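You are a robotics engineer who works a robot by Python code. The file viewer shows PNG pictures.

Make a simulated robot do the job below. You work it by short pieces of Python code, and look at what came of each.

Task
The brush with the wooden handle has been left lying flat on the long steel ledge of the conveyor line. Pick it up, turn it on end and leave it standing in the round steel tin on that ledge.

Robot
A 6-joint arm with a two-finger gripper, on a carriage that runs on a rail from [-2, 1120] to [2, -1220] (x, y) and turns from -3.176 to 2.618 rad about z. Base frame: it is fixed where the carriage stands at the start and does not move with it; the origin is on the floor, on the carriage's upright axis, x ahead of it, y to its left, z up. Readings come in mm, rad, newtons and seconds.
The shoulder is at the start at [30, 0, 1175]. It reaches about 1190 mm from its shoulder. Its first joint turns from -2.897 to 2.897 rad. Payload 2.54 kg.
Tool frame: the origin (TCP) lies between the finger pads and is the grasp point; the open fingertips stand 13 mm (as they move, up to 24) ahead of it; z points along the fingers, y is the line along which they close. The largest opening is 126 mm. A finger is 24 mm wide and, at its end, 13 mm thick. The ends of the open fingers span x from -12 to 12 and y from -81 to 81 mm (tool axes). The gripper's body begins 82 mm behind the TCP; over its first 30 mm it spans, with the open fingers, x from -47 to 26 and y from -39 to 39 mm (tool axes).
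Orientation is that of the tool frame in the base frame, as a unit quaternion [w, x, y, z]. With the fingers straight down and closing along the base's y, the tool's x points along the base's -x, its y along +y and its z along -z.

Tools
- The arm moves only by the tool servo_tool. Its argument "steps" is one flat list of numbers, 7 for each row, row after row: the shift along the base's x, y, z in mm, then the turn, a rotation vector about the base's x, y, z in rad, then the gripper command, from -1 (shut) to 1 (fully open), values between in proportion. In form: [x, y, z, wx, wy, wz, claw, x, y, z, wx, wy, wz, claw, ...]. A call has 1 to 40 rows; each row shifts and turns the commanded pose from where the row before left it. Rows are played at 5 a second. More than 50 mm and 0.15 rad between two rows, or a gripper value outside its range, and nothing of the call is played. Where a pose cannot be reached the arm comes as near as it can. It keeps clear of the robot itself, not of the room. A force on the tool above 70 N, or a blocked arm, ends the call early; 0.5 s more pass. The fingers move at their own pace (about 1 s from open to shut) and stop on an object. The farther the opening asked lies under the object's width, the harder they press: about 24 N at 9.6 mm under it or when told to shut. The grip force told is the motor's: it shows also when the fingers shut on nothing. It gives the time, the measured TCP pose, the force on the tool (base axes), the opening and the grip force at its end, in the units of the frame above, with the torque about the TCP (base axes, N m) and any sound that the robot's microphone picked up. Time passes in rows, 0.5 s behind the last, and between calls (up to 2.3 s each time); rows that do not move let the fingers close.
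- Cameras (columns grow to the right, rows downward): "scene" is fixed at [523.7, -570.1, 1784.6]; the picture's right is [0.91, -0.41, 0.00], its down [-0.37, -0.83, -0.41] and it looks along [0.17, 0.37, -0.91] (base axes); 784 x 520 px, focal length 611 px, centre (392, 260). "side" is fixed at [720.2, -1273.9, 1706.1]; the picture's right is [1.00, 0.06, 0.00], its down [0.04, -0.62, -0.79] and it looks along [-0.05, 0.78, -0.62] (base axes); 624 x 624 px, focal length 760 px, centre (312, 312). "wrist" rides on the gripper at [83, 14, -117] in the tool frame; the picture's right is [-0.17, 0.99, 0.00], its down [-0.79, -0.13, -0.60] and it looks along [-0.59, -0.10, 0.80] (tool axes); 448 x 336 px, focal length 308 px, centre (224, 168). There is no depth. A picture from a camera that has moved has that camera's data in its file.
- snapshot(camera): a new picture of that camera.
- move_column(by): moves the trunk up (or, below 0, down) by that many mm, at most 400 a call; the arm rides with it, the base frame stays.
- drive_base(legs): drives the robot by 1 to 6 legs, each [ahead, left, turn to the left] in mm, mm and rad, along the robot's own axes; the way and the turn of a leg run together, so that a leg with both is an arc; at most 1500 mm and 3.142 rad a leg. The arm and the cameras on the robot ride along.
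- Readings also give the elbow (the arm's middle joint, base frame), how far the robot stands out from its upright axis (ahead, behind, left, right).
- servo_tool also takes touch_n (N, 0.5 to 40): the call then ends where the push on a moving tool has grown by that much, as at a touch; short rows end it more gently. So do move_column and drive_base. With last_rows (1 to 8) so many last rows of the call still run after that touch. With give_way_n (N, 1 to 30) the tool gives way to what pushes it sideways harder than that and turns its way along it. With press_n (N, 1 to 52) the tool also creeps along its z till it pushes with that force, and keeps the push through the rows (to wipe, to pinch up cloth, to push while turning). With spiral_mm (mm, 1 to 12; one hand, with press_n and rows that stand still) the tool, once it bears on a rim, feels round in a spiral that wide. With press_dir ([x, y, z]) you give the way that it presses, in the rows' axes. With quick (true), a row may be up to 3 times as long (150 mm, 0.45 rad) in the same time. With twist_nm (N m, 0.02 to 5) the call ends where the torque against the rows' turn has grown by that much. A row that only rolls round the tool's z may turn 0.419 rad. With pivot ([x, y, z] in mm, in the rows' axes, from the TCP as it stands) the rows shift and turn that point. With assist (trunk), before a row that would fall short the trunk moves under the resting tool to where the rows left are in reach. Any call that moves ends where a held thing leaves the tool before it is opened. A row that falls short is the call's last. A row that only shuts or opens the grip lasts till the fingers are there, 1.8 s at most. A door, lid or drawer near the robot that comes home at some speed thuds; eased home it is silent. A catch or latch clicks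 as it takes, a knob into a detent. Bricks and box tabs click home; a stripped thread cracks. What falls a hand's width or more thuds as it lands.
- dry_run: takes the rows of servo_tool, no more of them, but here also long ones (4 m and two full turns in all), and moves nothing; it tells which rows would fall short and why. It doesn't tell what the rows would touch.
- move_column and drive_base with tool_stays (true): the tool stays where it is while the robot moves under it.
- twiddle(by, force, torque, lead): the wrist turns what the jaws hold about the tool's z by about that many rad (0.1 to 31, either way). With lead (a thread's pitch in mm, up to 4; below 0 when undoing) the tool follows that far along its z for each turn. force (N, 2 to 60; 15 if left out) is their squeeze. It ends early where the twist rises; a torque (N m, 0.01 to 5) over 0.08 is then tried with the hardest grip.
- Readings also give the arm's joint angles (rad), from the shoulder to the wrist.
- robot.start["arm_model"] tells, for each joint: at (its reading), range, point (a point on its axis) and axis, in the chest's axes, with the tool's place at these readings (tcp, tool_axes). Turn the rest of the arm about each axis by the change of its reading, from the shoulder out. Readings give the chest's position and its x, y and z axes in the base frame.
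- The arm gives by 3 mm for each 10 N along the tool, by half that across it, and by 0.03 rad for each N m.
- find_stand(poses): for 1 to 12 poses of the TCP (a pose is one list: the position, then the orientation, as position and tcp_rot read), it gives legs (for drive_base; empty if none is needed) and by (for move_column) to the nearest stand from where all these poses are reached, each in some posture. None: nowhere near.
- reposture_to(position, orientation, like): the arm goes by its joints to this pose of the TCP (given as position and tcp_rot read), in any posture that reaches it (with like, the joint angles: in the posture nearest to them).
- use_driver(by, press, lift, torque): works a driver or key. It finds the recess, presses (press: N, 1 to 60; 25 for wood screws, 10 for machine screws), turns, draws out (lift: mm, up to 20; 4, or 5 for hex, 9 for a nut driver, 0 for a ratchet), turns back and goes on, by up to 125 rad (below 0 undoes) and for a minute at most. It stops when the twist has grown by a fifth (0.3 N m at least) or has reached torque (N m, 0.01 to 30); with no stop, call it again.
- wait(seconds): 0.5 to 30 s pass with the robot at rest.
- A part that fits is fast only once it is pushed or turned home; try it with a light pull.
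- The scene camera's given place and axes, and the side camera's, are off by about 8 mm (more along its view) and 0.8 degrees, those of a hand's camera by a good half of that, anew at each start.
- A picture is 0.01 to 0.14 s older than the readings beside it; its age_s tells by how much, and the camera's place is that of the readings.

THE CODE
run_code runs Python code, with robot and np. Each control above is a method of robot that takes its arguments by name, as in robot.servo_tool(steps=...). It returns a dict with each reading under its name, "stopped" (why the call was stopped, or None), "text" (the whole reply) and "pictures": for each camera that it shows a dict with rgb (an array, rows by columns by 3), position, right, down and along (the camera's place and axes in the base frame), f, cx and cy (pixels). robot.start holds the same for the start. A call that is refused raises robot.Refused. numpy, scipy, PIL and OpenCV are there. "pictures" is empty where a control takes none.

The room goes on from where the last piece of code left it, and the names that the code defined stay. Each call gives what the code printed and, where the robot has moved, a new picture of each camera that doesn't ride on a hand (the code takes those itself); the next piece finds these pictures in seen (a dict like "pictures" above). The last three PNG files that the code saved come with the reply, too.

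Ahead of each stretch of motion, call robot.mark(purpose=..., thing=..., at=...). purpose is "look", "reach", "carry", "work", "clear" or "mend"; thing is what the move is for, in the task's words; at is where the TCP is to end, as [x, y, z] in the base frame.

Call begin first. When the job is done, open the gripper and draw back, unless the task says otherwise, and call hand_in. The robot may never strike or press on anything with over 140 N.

Request:
begin()

```text
The code runs in /workdir/runs/start0.
t: 0.0
position: [269.9, -266.4, 1117.7]
tcp_rot: [0.0, 0.0, 1.0, 0.0]
wrist_force: [-0.4, 0.0, 0.7]
ft_torque: [0.0, 0.03, -0.01]
opening: 124.8
grasp_force: 0.0
joint angles: [0.838, -0.129, 0.0, 2.267, 0.0, 1.571, -0.838]
elbow: [-8.8, 42.2, 1616.3]
trunk travel left (down, up): [-395.0, 95.0]
robot x, y, heading: [-4.9, 1.0, 0.0]
stands out: [323.0, 238.0, 1350.0, 1450.0]
chest position: [0.5, 0.2, 1174.9]
chest axes: [[1.0, 0.0, 0.0], [0.0, 1.0, 0.0], [0.0, 0.0, 1.0]]
at 0 s; pictures: scene, side
```

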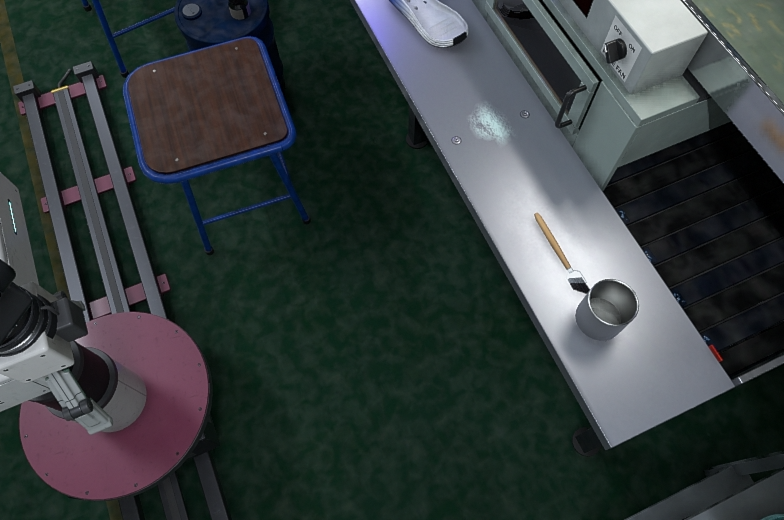

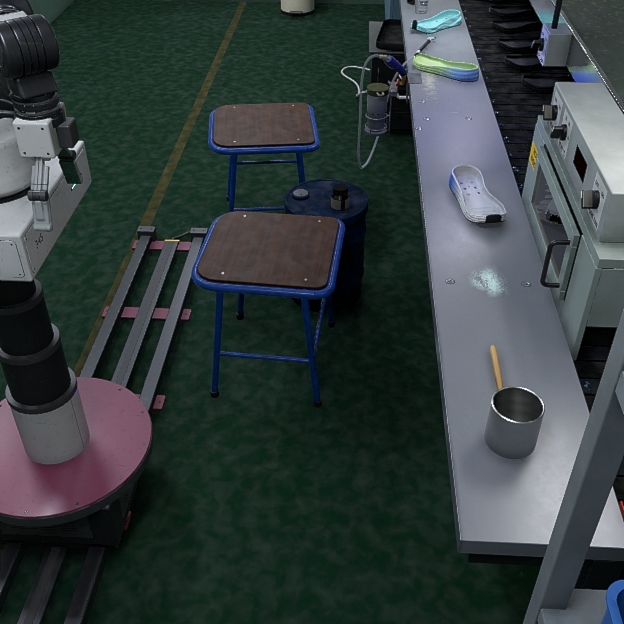

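```python
from PIL import Image
print(robot.start.keys())
print(robot.start['arm_model'])
P=robot.start['pictures']
for k,v in P.items():
    print(k,{a:b for a,b in v.items() if a!='rgb'})
def crop(p,box,s,name):
    im=Image.fromarray(p['rgb']).crop(box); im=im.resize((im.width*s,im.height*s),Image.BICUBIC); im.save(name)
crop(P['scene'],(510,195,670,355),6,'a.png')
crop(P['side'],(450,330,590,470),7,'b.png')
w=robot.snapshot(camera='wrist')
print(w.keys())
Image.fromarray(w['pictures']['wrist']['rgb']).save('w.png')
print({a:b for a,b in w['pictures']['wrist'].items() if a!='rgb'})
```

```text
dict_keys(['stopped', 'text', 't', 'position', 'tcp_rot', 'wrist_force', 'ft_torque', 'opening', 'grasp_force', 'joint angles', 'elbow', 'trunk travel left (down, up)', 'robot x, y, heading', 'stands out', 'chest position', 'chest axes', 'pictures', 'arm_model'])
{'at': [0.83811, -0.12968, 0.0, 2.26736, 0.0, 1.5708, -0.83811], 'range': [[-2.86234, 2.86234], [-0.90757, 1.46608], [0.0, 0.0], [0.48869, 2.9147], [-2.86234, 2.86234], [-2.00713, 2.00713], [-3.00197, 3.00197]], 'point': [[30.0, 0.0, -178.0], [30.0, 0.0, 0.0], [18.4, 12.9, 133.0], [-8.7, 43.0, 443.4], [203.1, -192.4, 178.6], [270.0, -266.8, 178.6], [270.0, -266.8, 113.6]], 'axis': [[0.0, 0.0, -1.0], [0.0, 0.0, 0.0], [0.0, 0.0, 0.0], [0.0, 0.0, 0.0], [0.6688, -0.7434, 0.0], [0.7434, 0.6688, -0.0001], [0.0, -0.0001, -1.0]], 'slides': [False, False, False, False, False, False, False], 'tcp': [270.0, -266.8, -57.1], 'tool_axes': [[-1.0, 0.0, 0.0], [0.0, 1.0, -0.0001], [0.0, -0.0001, -1.0]]}
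scene {'position': array([ 523.7, -570.1, 1784.6]), 'right': array([ 0.9129, -0.4082,  0.    ]), 'down': array([-0.3727, -0.8334, -0.4081]), 'along': array([ 0.1666,  0.3725, -0.9129]), 'f': 610.8, 'cx': 392.0, 'cy': 260.0, 'age_s': 0.128}
wrist {'position': array([ 186.8, -254.3, 1233.5]), 'right': array([ 1.653e-01,  9.863e-01, -6.000e-04]), 'down': array([ 0.7908, -0.1321,  0.5977]), 'along': array([ 0.5893, -0.0993, -0.8018]), 'f': 308.5, 'cx': 224.0, 'cy': 168.0, 'age_s': 0.125}
side {'position': array([  720.2, -1273.9,  1706.1]), 'right': array([0.9982, 0.0596, 0.    ]), 'down': array([ 0.0368, -0.6168, -0.7863]), 'along': array([-0.0469,  0.7849, -0.6179]), 'f': 760.0, 'cx': 312.0, 'cy': 312.0, 'age_s': 0.105}
dict_keys(['stopped', 'text', 'taken', 'pictures'])
{'position': array([ 186.8, -254.3, 1233.5]), 'right': array([ 1.653e-01,  9.863e-01, -6.000e-04]), 'down': array([ 0.7908, -0.1321,  0.5977]), 'along': array([ 0.5893, -0.0993, -0.8018]), 'f': 308.5, 'cx': 224.0, 'cy': 168.0, 'age_s': 0.125}
at 0 s; pictures: a.png, b.png, w.png
```

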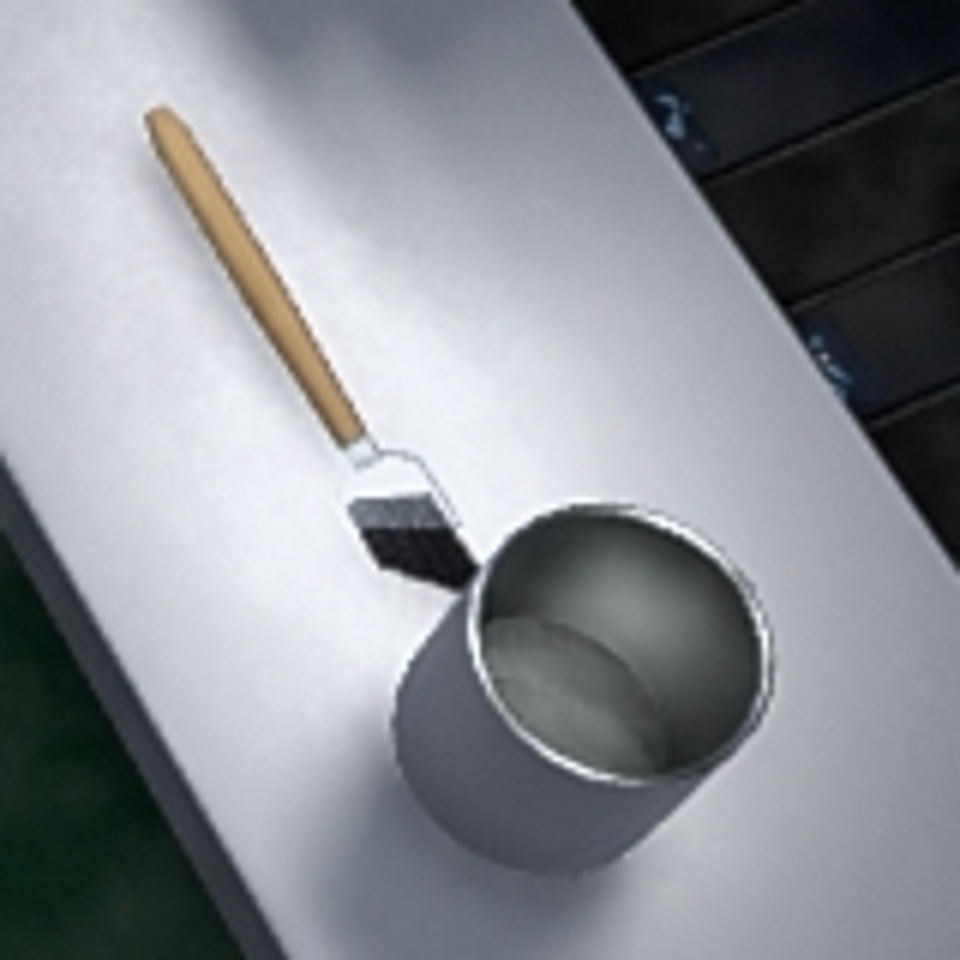

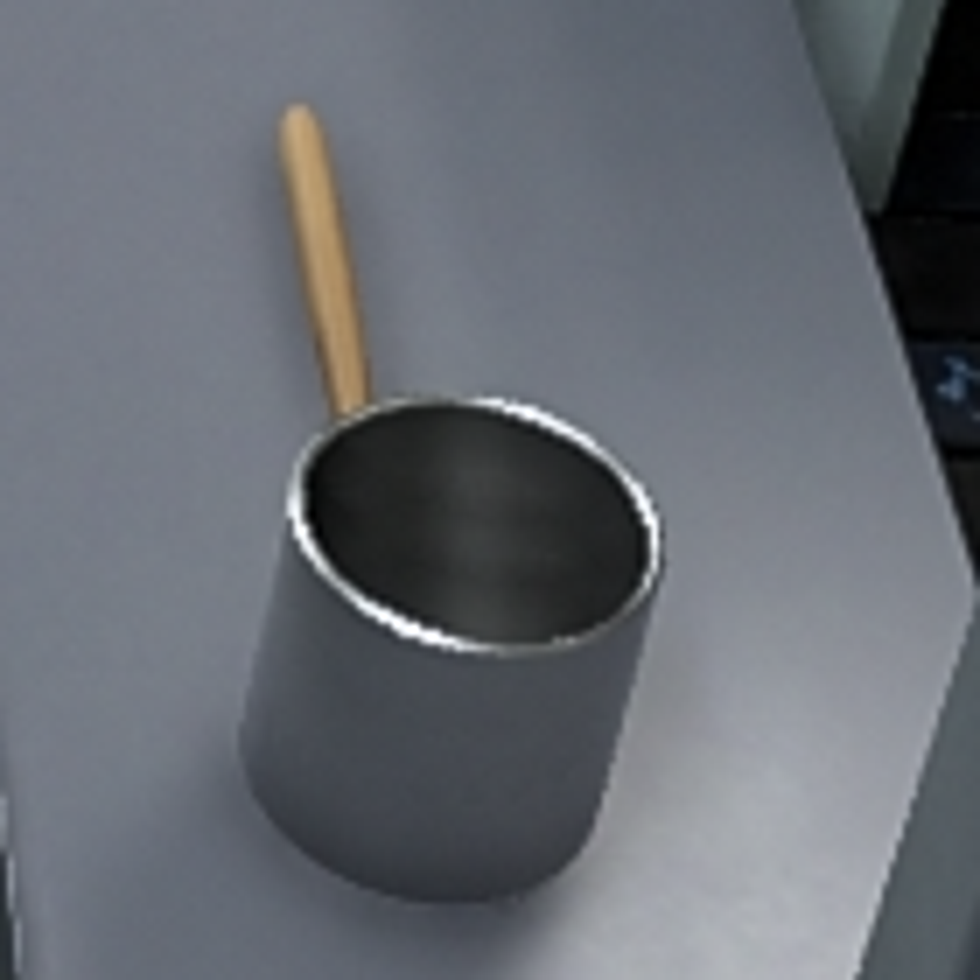

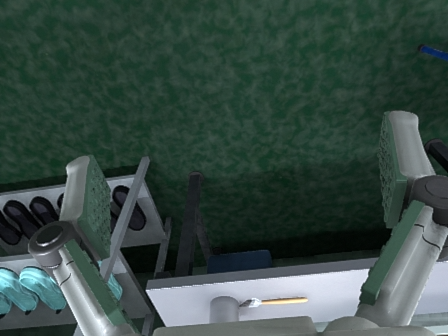

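```python
def ray(p,u,v):
    d=np.array(p['along'])+np.array(p['right'])*(u-p['cx'])/p['f']+np.array(p['down'])*(v-p['cy'])/p['f']
    return np.array(p['position'],float),d/np.linalg.norm(d)
def tri(*rs):
    A=np.zeros((3,3));b=np.zeros(3)
    for o,d in rs:
        M=np.eye(3)-np.outer(d,d);A+=M;b+=M@o
    x=np.linalg.solve(A,b)
    return x.round(1),[round(float(np.linalg.norm(np.cross(x-o,d))),1) for o,d in rs]
def onz(p,u,v,z):
    o,d=ray(p,u,v);return o+d*(z-o[2])/d[2]
def proj(p,x):
    d=np.array(x)-p['position'];z=d@p['along']
    return np.array([p['cx']+p['f']*(d@p['right'])/z,p['cy']+p['f']*(d@p['down'])/z]).T
S,D=P['scene'],P['side'];W0=w['pictures']['wrist']
a=lambda u,v:(510+u/6,195+v/6)
b=lambda u,v:(450+u/7,330+v/7)
print('tip',tri(ray(S,*a(156,108)),ray(D,*b(297,105))))
print('tip3',tri(ray(S,*a(156,108)),ray(D,*b(297,105)),ray(W0,307.5,299.5)))
print('rim c',tri(ray(S,*a(622,645)),ray(D,*b(475,526))))
print('screw1',tri(ray(S,457,140.5),ray(D,450.5,281.5)))
print('screw2',tri(ray(S,525,114.5),ray(D,526.5,284.5)))
print('corner',tri(ray(S,610,448),ray(D,461,541)))
crop(W0,(180,260,340,336),6,'w.png')
crop(S,(392,0,784,260),3,'a.png')
crop(D,(400,250,624,624),3,'b.png')
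```

```text
tip (array([ 990. , -183.9,  785.2]), [0.9, 0.9])
tip3 (array([ 995.5, -170. ,  774. ]), [9.2, 1.3, 9.2])
rim c (array([ 992.9, -404.8,  850. ]), [0.5, 0.5])
screw1 (array([931.2,  25. , 777.6]), [0.5, 0.5])
screw2 (array([1088. ,   28. ,  773.9]), [1.4, 1.4])
corner (array([ 896.4, -599.3,  761.5]), [0.5, 0.5])
at 0 s; pictures: w.png, a.png, b.png
```

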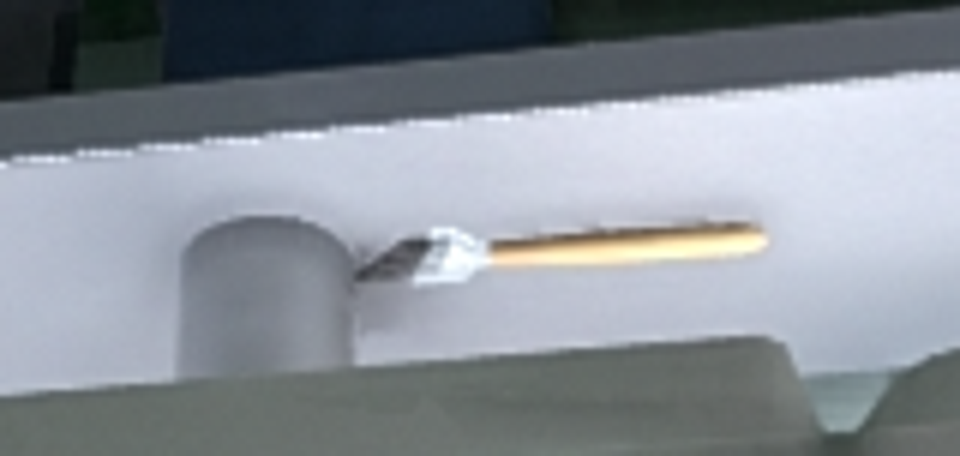

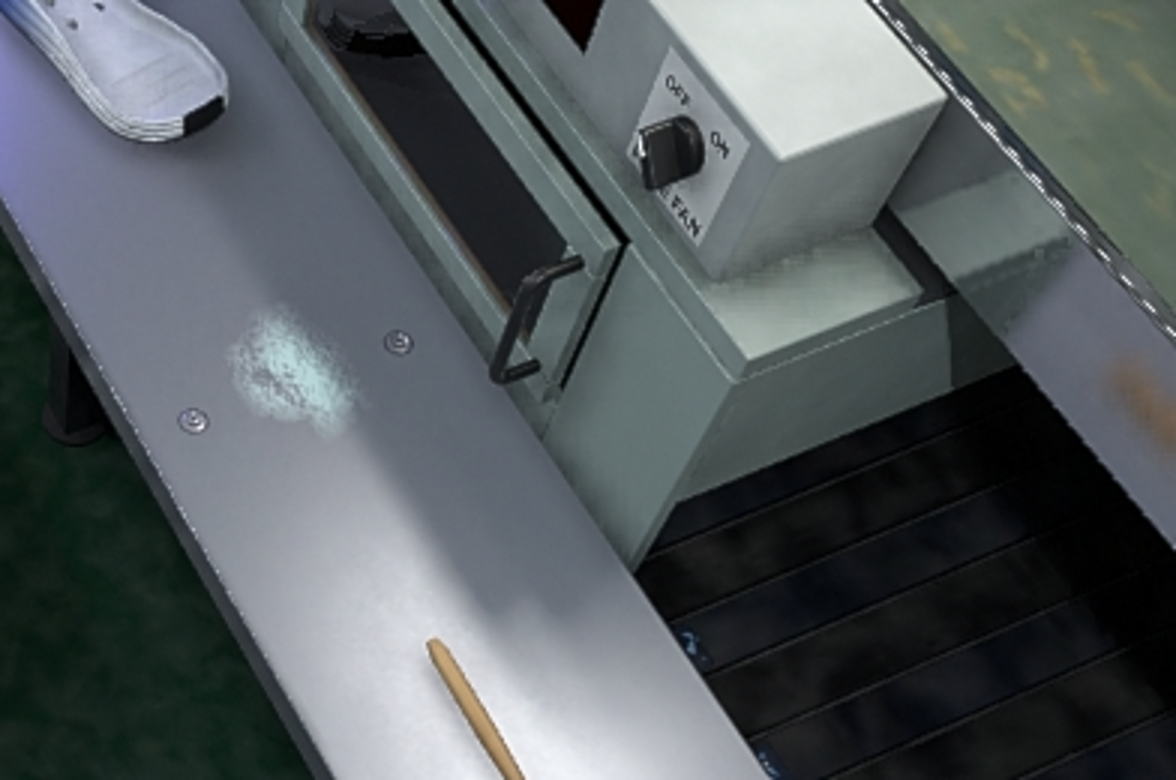

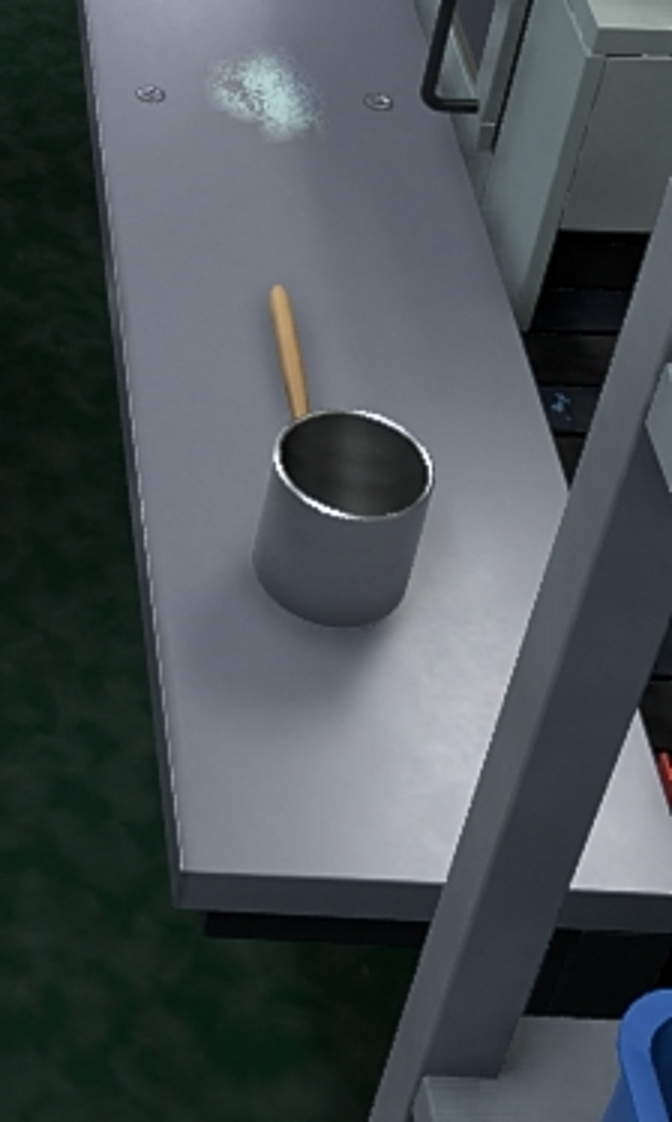

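```python
from scipy.spatial.transform import Rotation as Rot
np.set_printoptions(suppress=True,precision=3)
for z in (770,780):
    print(z,[onz(S,*a(*q),z).round(0) for q in [(156,108),(250,268),(352,440),(370,460),(345,490),(420,462),(380,568),(475,590)]])
for q in [(470,620),(774,660),(600,503),(640,785)]: print(onz(S,*a(*q),850).round(0), np.linalg.norm(onz(S,*a(*q),850)-[992.9,-404.8,850]))
for q in [(289,505),(663,545),(450,396),(500,656)]: print(onz(D,*b(*q),850).round(0), np.linalg.norm(onz(D,*b(*q),850)-[992.9,-404.8,850]))
def quat(R):
    q=Rot.from_matrix(R).as_quat();return [q[3],q[0],q[1],q[2]]
def mat(q): return Rot.from_quat([q[1],q[2],q[3],q[0]]).as_matrix()
Rx=lambda d:Rot.from_euler('x',d,degrees=True).as_matrix()
Ry=lambda d:Rot.from_euler('y',d,degrees=True).as_matrix()
Rz=lambda d:Rot.from_euler('z',d,degrees=True).as_matrix()
RA=np.array([[0,1,0],[1,0,0],[0,0,-1.]]).T  # tool x=+y
for lean in (0,5,8,12,16,20,25):
    R=Ry(-lean)@RA
    r=robot.find_stand(poses=[[992,-245,795]+quat(R)])
    print(lean,R[:,2],r['text'])
```

```text
770 [array([ 996., -178.,  770.]), array([ 995., -239.,  770.]), array([ 994., -302.,  770.]), array([ 995., -309.,  770.]), array([ 983., -315.,  770.]), array([1009., -316.,  770.]), array([ 980., -341.,  770.]), array([1002., -358.,  770.])]
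780 [array([ 992., -182.,  780.]), array([ 990., -242.,  780.]), array([ 989., -304.,  780.]), array([ 991., -312.,  780.]), array([ 979., -317.,  780.]), array([1004., -319.,  780.]), array([ 976., -343.,  780.]), array([ 997., -360.,  780.])]
[ 959. -382.  850.] 41.300308294061374
[1027. -425.  850.] 40.24872737664689
[1009. -367.  850.] 41.22587356168971
[ 975. -441.  850.] 40.01024830209042
[ 952. -400.  850.] 40.69853481776237
[1035. -408.  850.] 41.87581726155775
[ 994. -362.  850.] 42.679547712278605
[ 993. -444.  850.] 39.63681054592972
0 [ 0.  0. -1.] legs: None
by: None
5 [ 0.087  0.    -0.996] legs: None
by: None
8 [ 0.139  0.    -0.99 ] legs: None
by: None
12 [ 0.208  0.    -0.978] legs: None
by: None
16 [ 0.276  0.    -0.961] legs: [[0.3, -148.0, 0.0]]
by: -100.0
20 [ 0.342  0.    -0.94 ] legs: [[0.1, -73.0, 0.0]]
by: -100.0
25 [ 0.423  0.    -0.906] legs: [[0.1, -73.0, 0.0]]
by: -100.0
at 0 s; pictures: scene, side
```

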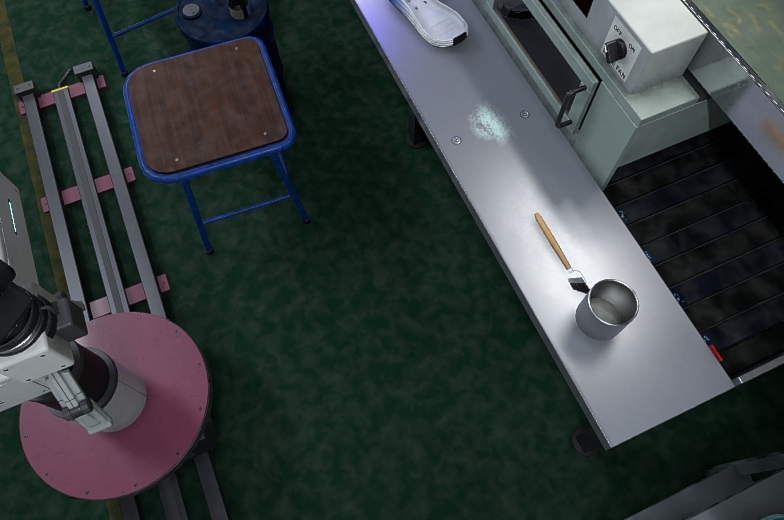

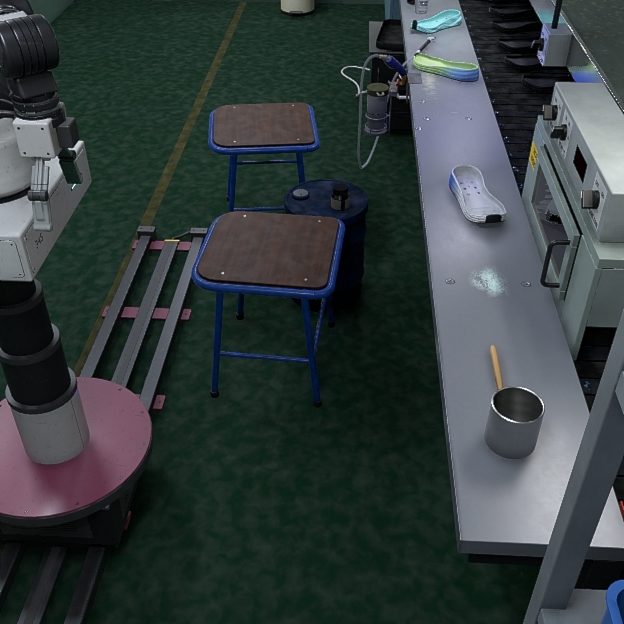

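```python
for lean in (12.5,13,13.5,14,15):
    R=Ry(-lean)@RA
    r=robot.find_stand(poses=[[992,-235,795]+quat(R)])
    print(lean,r['text'].replace('\n',' '))
crop(W0,(20,140,140,280),6,'a.png')
crop(W0,(340,95,448,245),6,'b.png')
im=Image.new('RGB',(1500,900))
im.paste(Image.fromarray(D['rgb']).crop((0,100,110,250)).resize((660,900),Image.BICUBIC),(0,0))
im.paste(Image.fromarray(S['rgb']).crop((0,290,140,440)).resize((840,900),Image.BICUBIC),(660,0))
im.save('w.png')
# handle width
for p,pts in ((S,[(240,range(540,560))]),(D,[(365,range(488,503))])):
    for v,us in pts:
        print([int(p['rgb'][v,u,0])-int(p['rgb'][v,u,2]) for u in us])
print([tuple(int(c) for c in W0['rgb'][v,290]) for v in range(294,308)])
for p in (S,D,W0):
    c=np.array([992,-235,778.]);print(proj(p,c),proj(p,c+[10,0,0])-proj(p,c),proj(p,c+[0,10,0])-proj(p,c),proj(p,c+[0,0,10])-proj(p,c))
```

```text
12.5 legs: None by: None
13 legs: [[0.5, -223.0, 0.0]] by: -100.0
13.5 legs: [[0.5, -223.0, 0.0]] by: -100.0
14 legs: [[0.3, -148.0, 0.0]] by: -100.0
15 legs: [[0.3, -148.0, 0.0]] by: -100.0
[-8, -8, -7, -8, -8, -9, -5, 8, 30, 51, 64, 71, 74, 73, 63, 43, 19, 1, -6, -7]
[-13, -14, -11, -1, 23, 47, 61, 68, 74, 73, 63, 36, 8, -9, -13]
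[(197, 200, 214), (192, 196, 209), (183, 186, 197), (188, 186, 189), (113, 99, 84), (176, 151, 116), (242, 218, 170), (255, 251, 202), (255, 255, 221), (204, 205, 193), (193, 196, 203), (195, 200, 214), (193, 200, 214), (189, 196, 210)]
[550.298 236.579] [ 4.729 -1.992] [-2.739 -4.445] [ 1.299 -2.432]
[496.03  366.659] [5.577 0.222] [-0.716 -3.697] [ 0.83  -4.115]
[280.12  301.278] [0.212 1.961] [ 3.703 -0.329] [0.54 3.51]
at 0 s; pictures: scene, side, a.png, b.png, w.png
```

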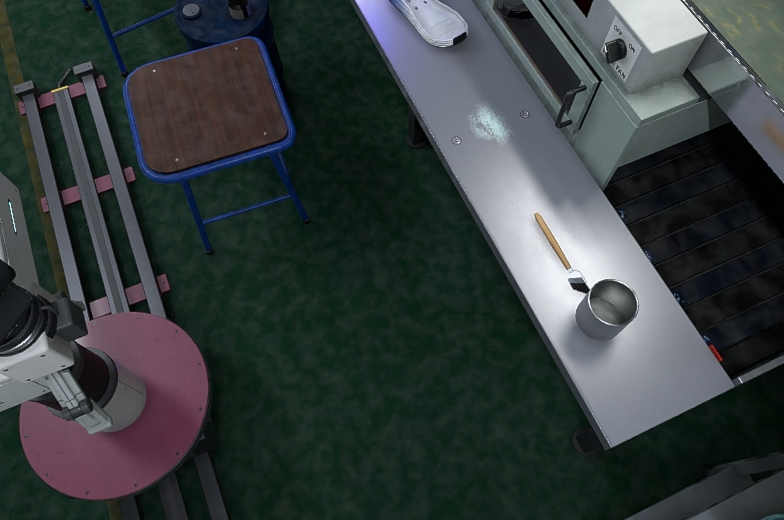

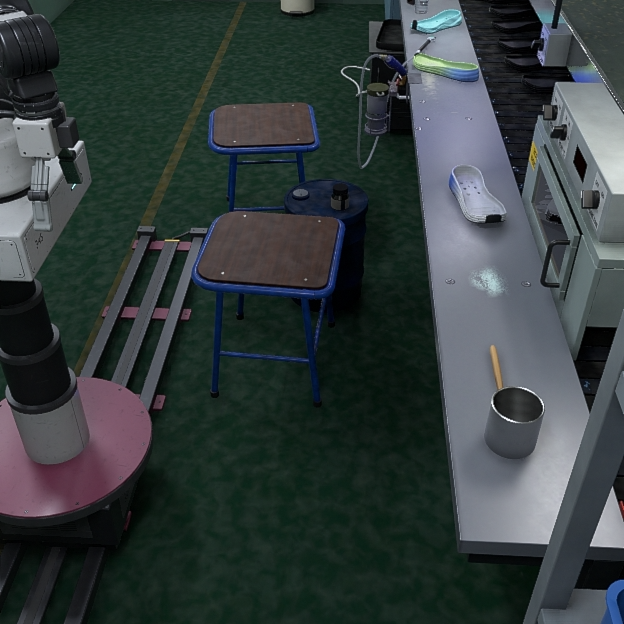

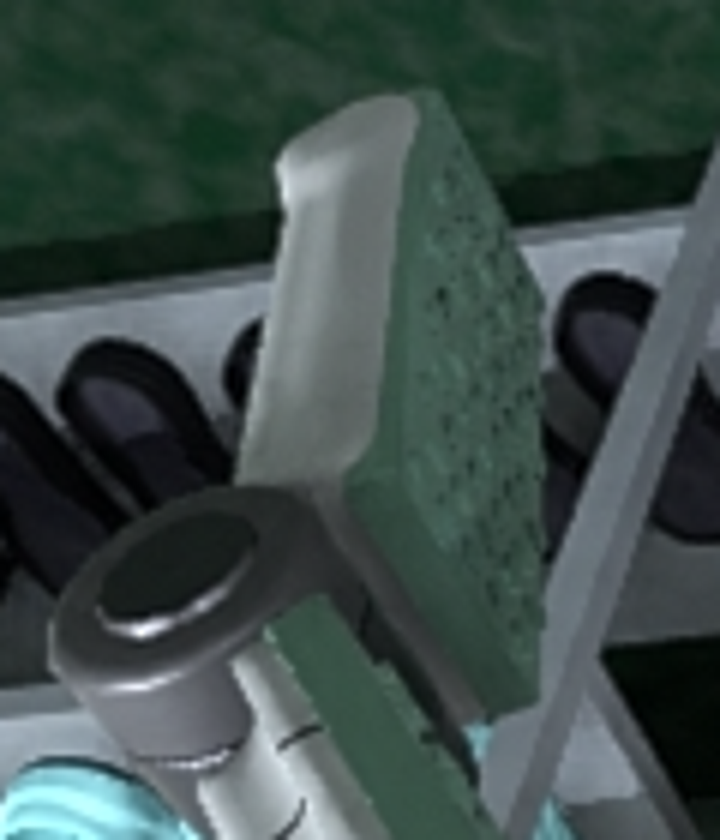

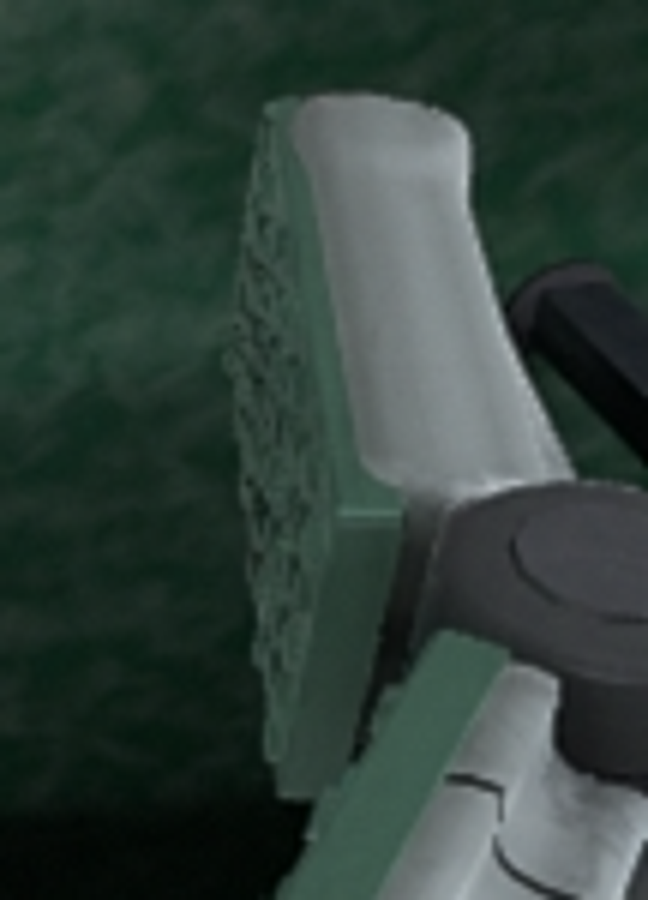

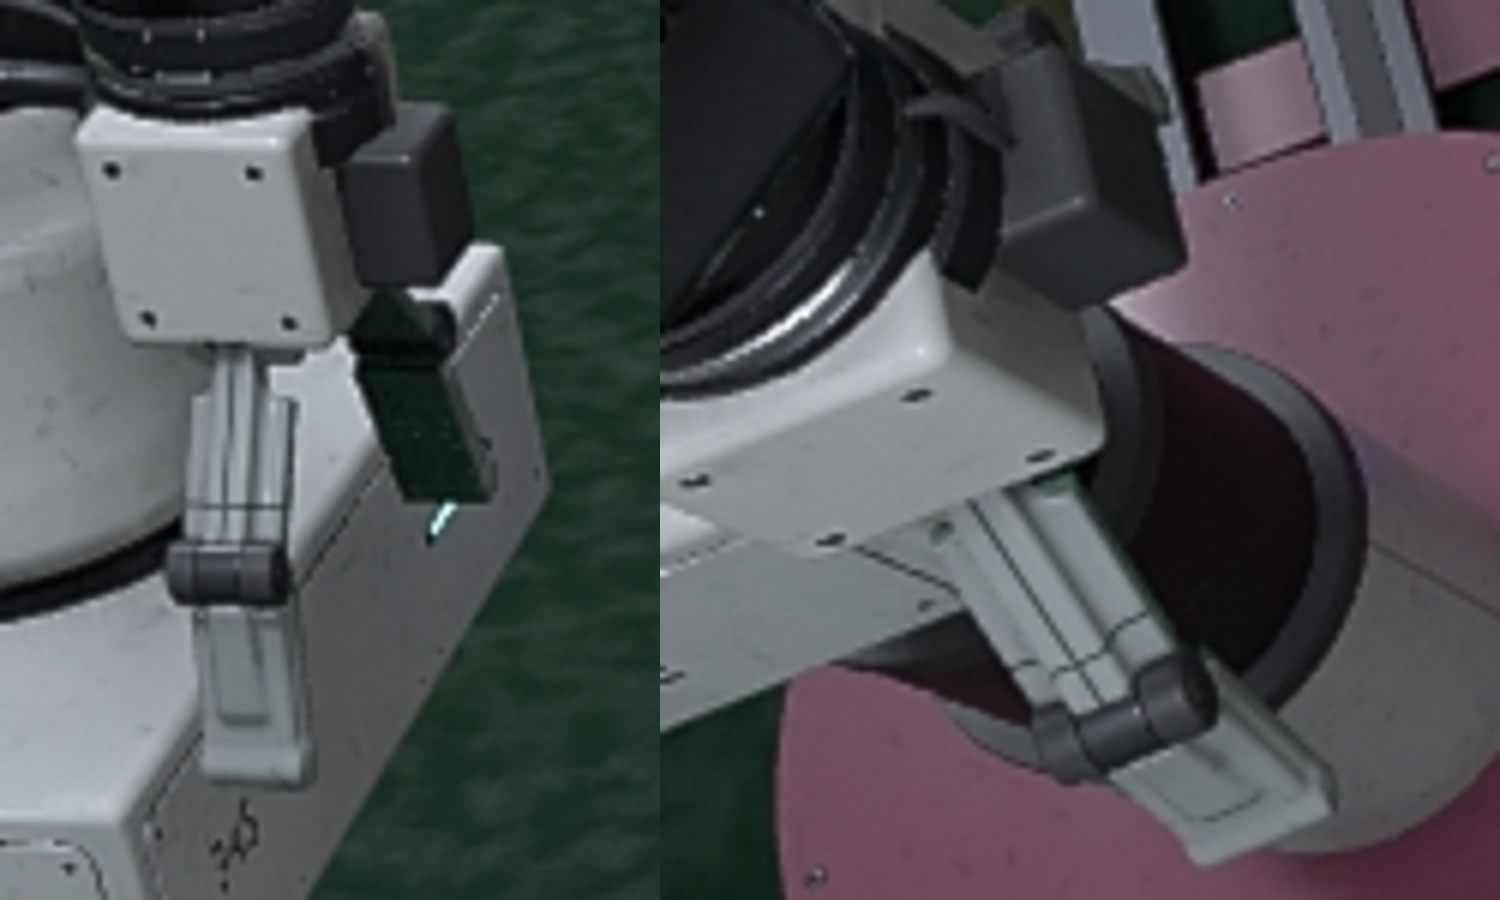

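```python
print('rack foot',onz(W0,147,157,0),onz(W0,168,218,0), 'other leg',onz(W0,195,175,0))
for z in (600,800,1000,1200): print(z,onz(D,535,600,z).round(0),onz(D,624,325,z).round(0),onz(W0,103,280,z).round(0),onz(W0,186,270,z).round(0),onz(S,710,468,z).round(0))
Rg=Ry(-14)@RA
def Rplace(psi,pitch):
    # tool z horizontal at yaw psi, pitched down; tool x up
    B=np.array([[0,0,1.],[0,-1,0],[1,0,0]]).T
    return Rz(psi)@Ry(pitch)@B
print(np.linalg.det(Rplace(0,0)))
poses=[[992,-232,795]+quat(Rg),[975,-232,900]+quat(Rg),[993,-405,1020]+quat(Rplace(35,0)),[993,-405,910]+quat(Rplace(35,0)),[1030,-380,900]+quat(Rplace(35,20))]
print(robot.find_stand(poses=poses)['text'])
crop(W0,(0,130,300,336),4,'a.png');crop(S,(560,380,784,520),4,'b.png')
```

```text
rack foot [ 965.972 -765.057    0.   ] [1389.925 -778.885    0.   ] other leg [1112.815 -559.494    0.   ]
600 [1034. -587.  600.] [1357.  126.  600.] [1066. -833.  600.] [1058. -532.  600.] [1104. -710.  600.]
800 [ 977. -711.  800.] [1242. -127.  800.] [ 789. -650.  800.] [ 783. -444.  800.] [1006. -686.  800.]
1000 [ 921. -835. 1000.] [1127. -381. 1000.] [ 511. -468. 1000.] [ 508. -357. 1000.] [ 908. -662. 1000.]
1200 [ 864. -960. 1200.] [1012. -634. 1200.] [ 233. -285. 1200.] [ 233. -269. 1200.] [ 810. -639. 1200.]
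1.0
legs: [[0.6, -298.0, 0.0]]
by: -100.0
at 0 s; pictures: scene, side, a.png, b.png
```

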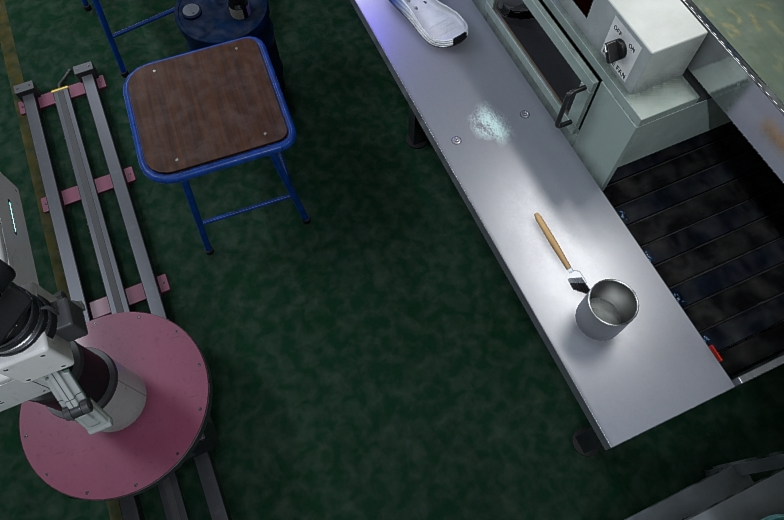

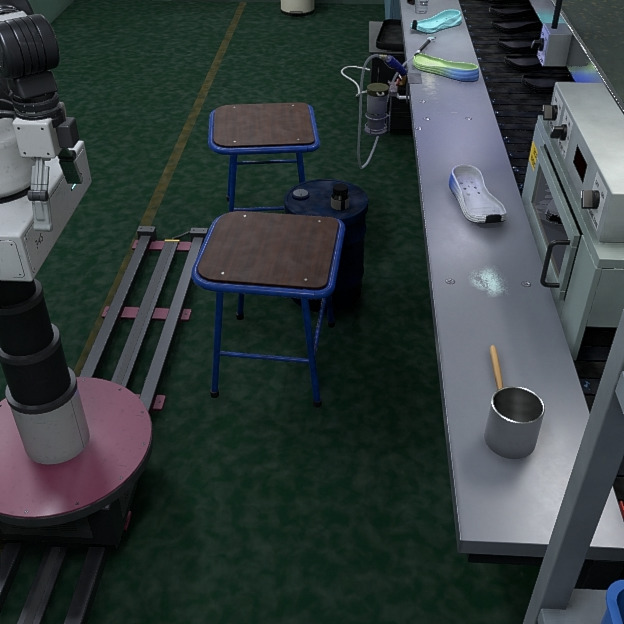

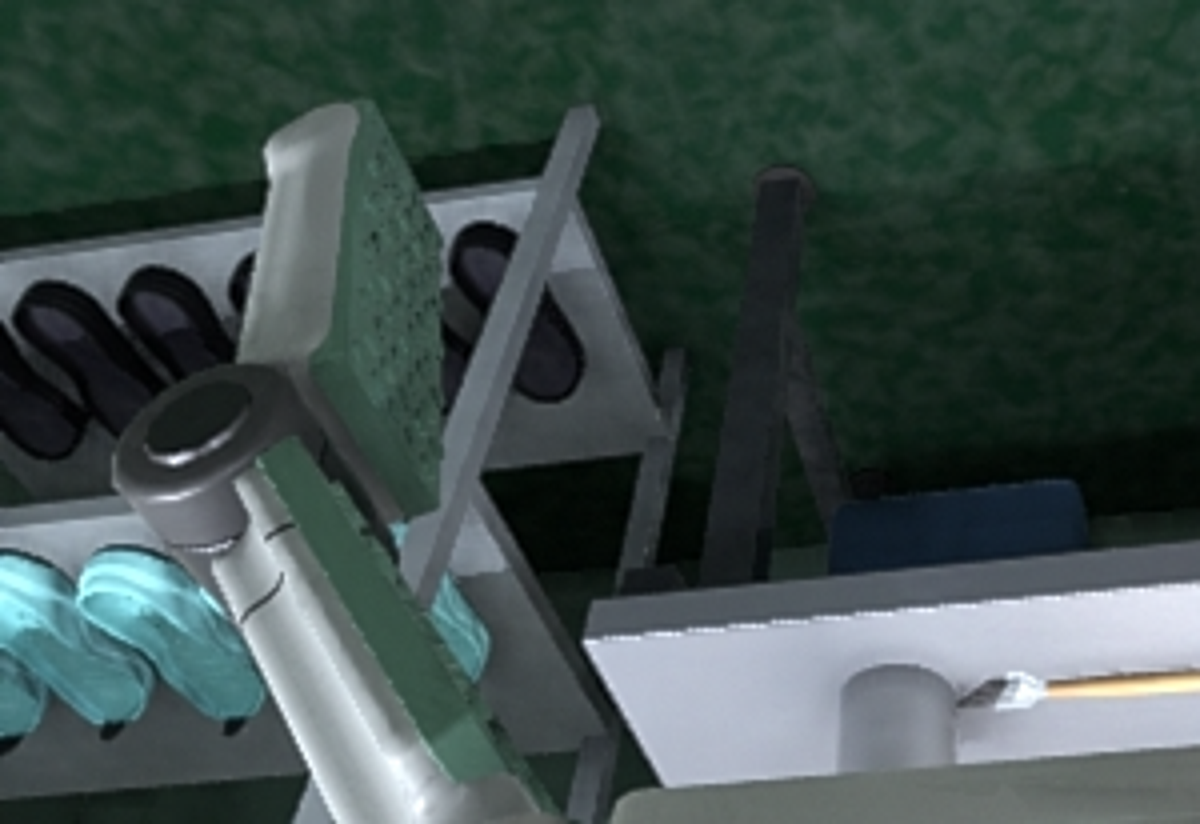

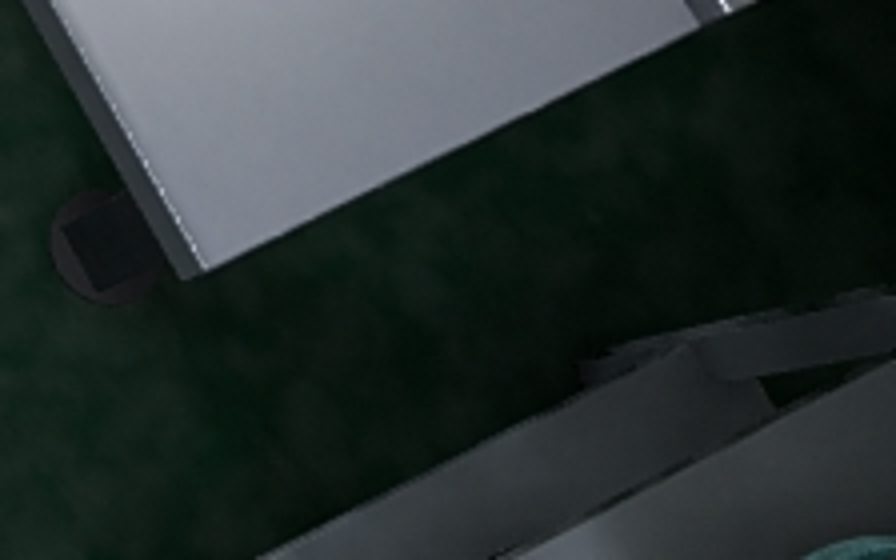

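```python
robot.mark(purpose='reach',thing='brush with the wooden handle',at=[988,-232,797])
r=robot.drive_base(legs=[[0.5,-265,0]]);print(r['text'])
r=robot.move_column(by=-100);print(r['text'])
W1=robot.snapshot(camera='wrist')['pictures']['wrist'];crop(W1,(0,0,448,336),2,'w.png')
from scipy.spatial.transform import Slerp
def rows_from(ps,Rs,gs):
    out=[]
    for i in range(1,len(ps)):
        out+=list(ps[i]-ps[i-1])+list(Rot.from_matrix(Rs[i]@Rs[i-1].T).as_rotvec())+[gs[i]]
    return [float(x) for x in out]
def slerp(R0,R1,t): return Rot.from_rotvec(Rot.from_matrix(R1@R0.T).as_rotvec()*t).as_matrix()@R0
def bez(P,t):
    P=[np.array(p,float) for p in P]
    while len(P)>1: P=[P[i]*(1-t)+P[i+1]*t for i in range(len(P)-1)]
    return P[0]
ss=lambda t:(lambda u:u*u*(3-2*u))(min(1,max(0,t)))
def mx(st):
    A=np.array(st).reshape(-1,7);return len(A),np.linalg.norm(A[:,:3],axis=1).max(),np.linalg.norm(A[:,3:6],axis=1).max()
p0=np.array(r['position']);R0=mat(r['tcp_rot'])
pg=np.array([988,-232,797.]);pre=pg-Rg[:,2]*75
N=26
ts=[ss(i/N) for i in range(N+1)]
ps=[bez([p0,p0*.5+pre*.5+[0,0,60],pre-Rg[:,2]*110-[60,0,0],pre],t) for t in ts]
st=rows_from(ps,[slerp(R0,Rg,t) for t in ts],[1-1.3*t for t in ts])
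print(mx(st));print(robot.dry_run(steps=st)['text'])
```

```text
t: 2.0
position: [270.3, -533.5, 1117.8]
tcp_rot: [0.0, -0.001, 1.0, 0.0]
wrist_force: [-0.6, -0.9, 1.2]
ft_torque: [-0.01, -0.06, 0.01]
opening: 124.8
grasp_force: 0.1
joint angles: [0.838, -0.129, 0.0, 2.267, 0.0, 1.571, -0.838]
elbow: [-9.4, -223.8, 1618.2]
trunk travel left (down, up): [-395.0, 95.0]
robot x, y, heading: [-1.8, -266.4, 0.007]
stands out: [323.0, 238.0, 1617.0, 1184.0]
chest position: [0.2, -265.7, 1175.4]
chest axes: [[1.0, 0.0015, 0.0], [-0.0015, 1.0, -0.0002], [0.0, 0.0002, 1.0]]
t: 3.8
position: [269.7, -533.0, 1019.1]
tcp_rot: [0.0, -0.001, 1.0, 0.0]
wrist_force: [0.5, 1.2, -0.4]
ft_torque: [0.02, 0.0, 0.01]
opening: 124.4
grasp_force: 0.1
joint angles: [0.838, -0.133, 0.0, 2.264, 0.0, 1.571, -0.838]
elbow: [-8.7, -223.5, 1518.0]
trunk travel left (down, up): [-295.0, 195.0]
robot x, y, heading: [0.6, -265.3, 0.0]
stands out: [323.0, 238.0, 1617.0, 1183.0]
chest position: [0.1, -268.8, 1074.0]
chest axes: [[1.0, 0.0015, 0.0], [-0.0015, 1.0, 0.0], [0.0, 0.0, 1.0]]
(26, np.float64(51.52913614484974), np.float64(0.09141277796808413))
every row is in reach
at 4 s; pictures: scene, side, w.png
```

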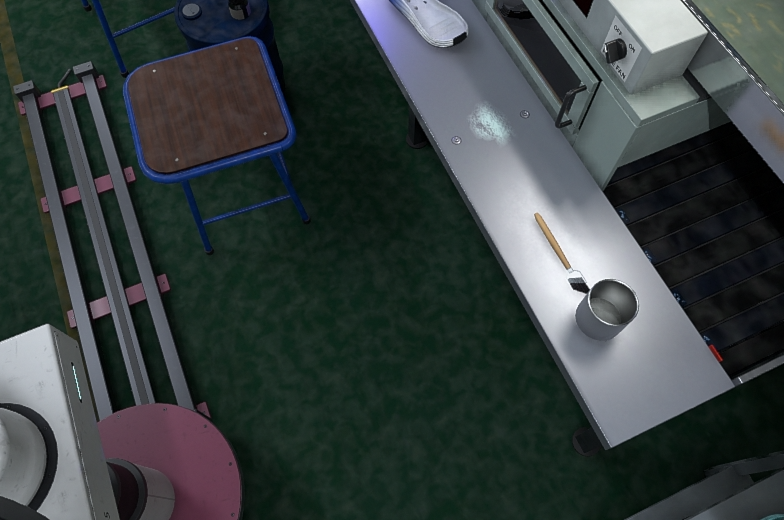

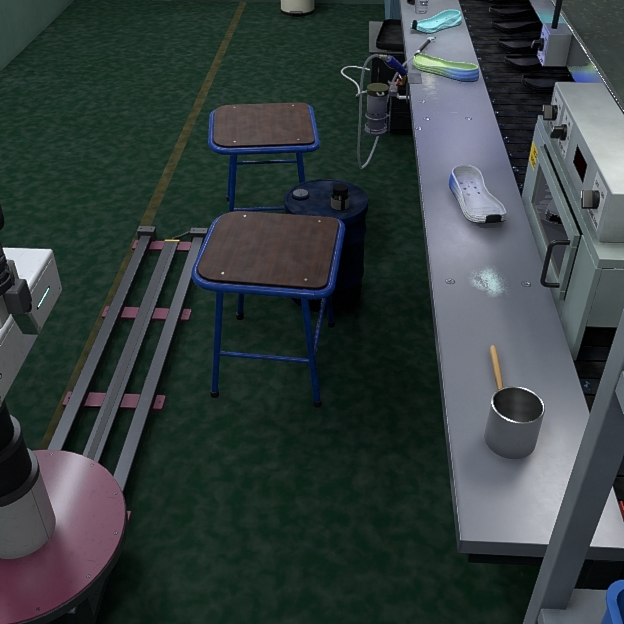

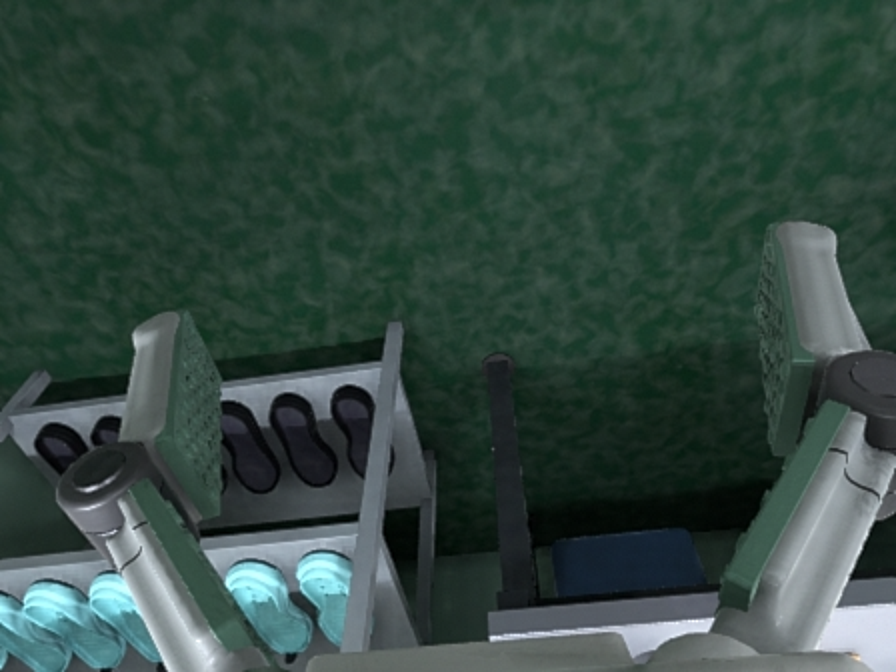

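```python
N=28
ts=[ss(i/N) for i in range(N+1)]
ps=[bez([p0,p0*.5+pre*.5+[0,0,60],pre-Rg[:,2]*110-[60,0,0],pre],t) for t in ts]
st=rows_from(ps,[slerp(R0,Rg,t) for t in ts],[1-1.4*t for t in ts])
print(mx(st))
r=robot.servo_tool(steps=st);print(r['text'])
def snaps():
    return {c:robot.snapshot(camera=c)['pictures'][c] for c in ('scene','side','wrist')}
C2=snaps();r2=r
crop(C2['wrist'],(0,0,448,336),3,'w.png');crop(C2['scene'],(480,140,700,360),4,'a.png');crop(C2['side'],(400,230,624,470),4,'b.png')
```

```text
(28, np.float64(47.88420292290627), np.float64(0.08490640273423165))
t: 9.9
position: [970.3, -232.1, 867.5]
tcp_rot: [0.086, 0.702, 0.702, 0.085]
wrist_force: [-0.5, 0.0, 0.8]
ft_torque: [0.02, 0.0, 0.01]
opening: 35.8
grasp_force: 0.0
joint angles: [-0.038, 1.138, 0.0, 1.983, -0.01, 1.328, 1.611]
elbow: [434.3, -252.9, 1258.3]
joints allow a turn about the tool's z of: [1.396, -4.538]
trunk travel left (down, up): [-295.0, 195.0]
robot x, y, heading: [0.6, -265.3, 0.0]
stands out: [1011.0, 238.0, 1617.0, 1183.0]
chest position: [0.2, -268.8, 1073.9]
chest axes: [[1.0, 0.0015, 0.0], [-0.0015, 1.0, 0.0], [0.0, 0.0, 1.0]]
at 10 s; pictures: scene, side, w.png, a.png, b.png
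```

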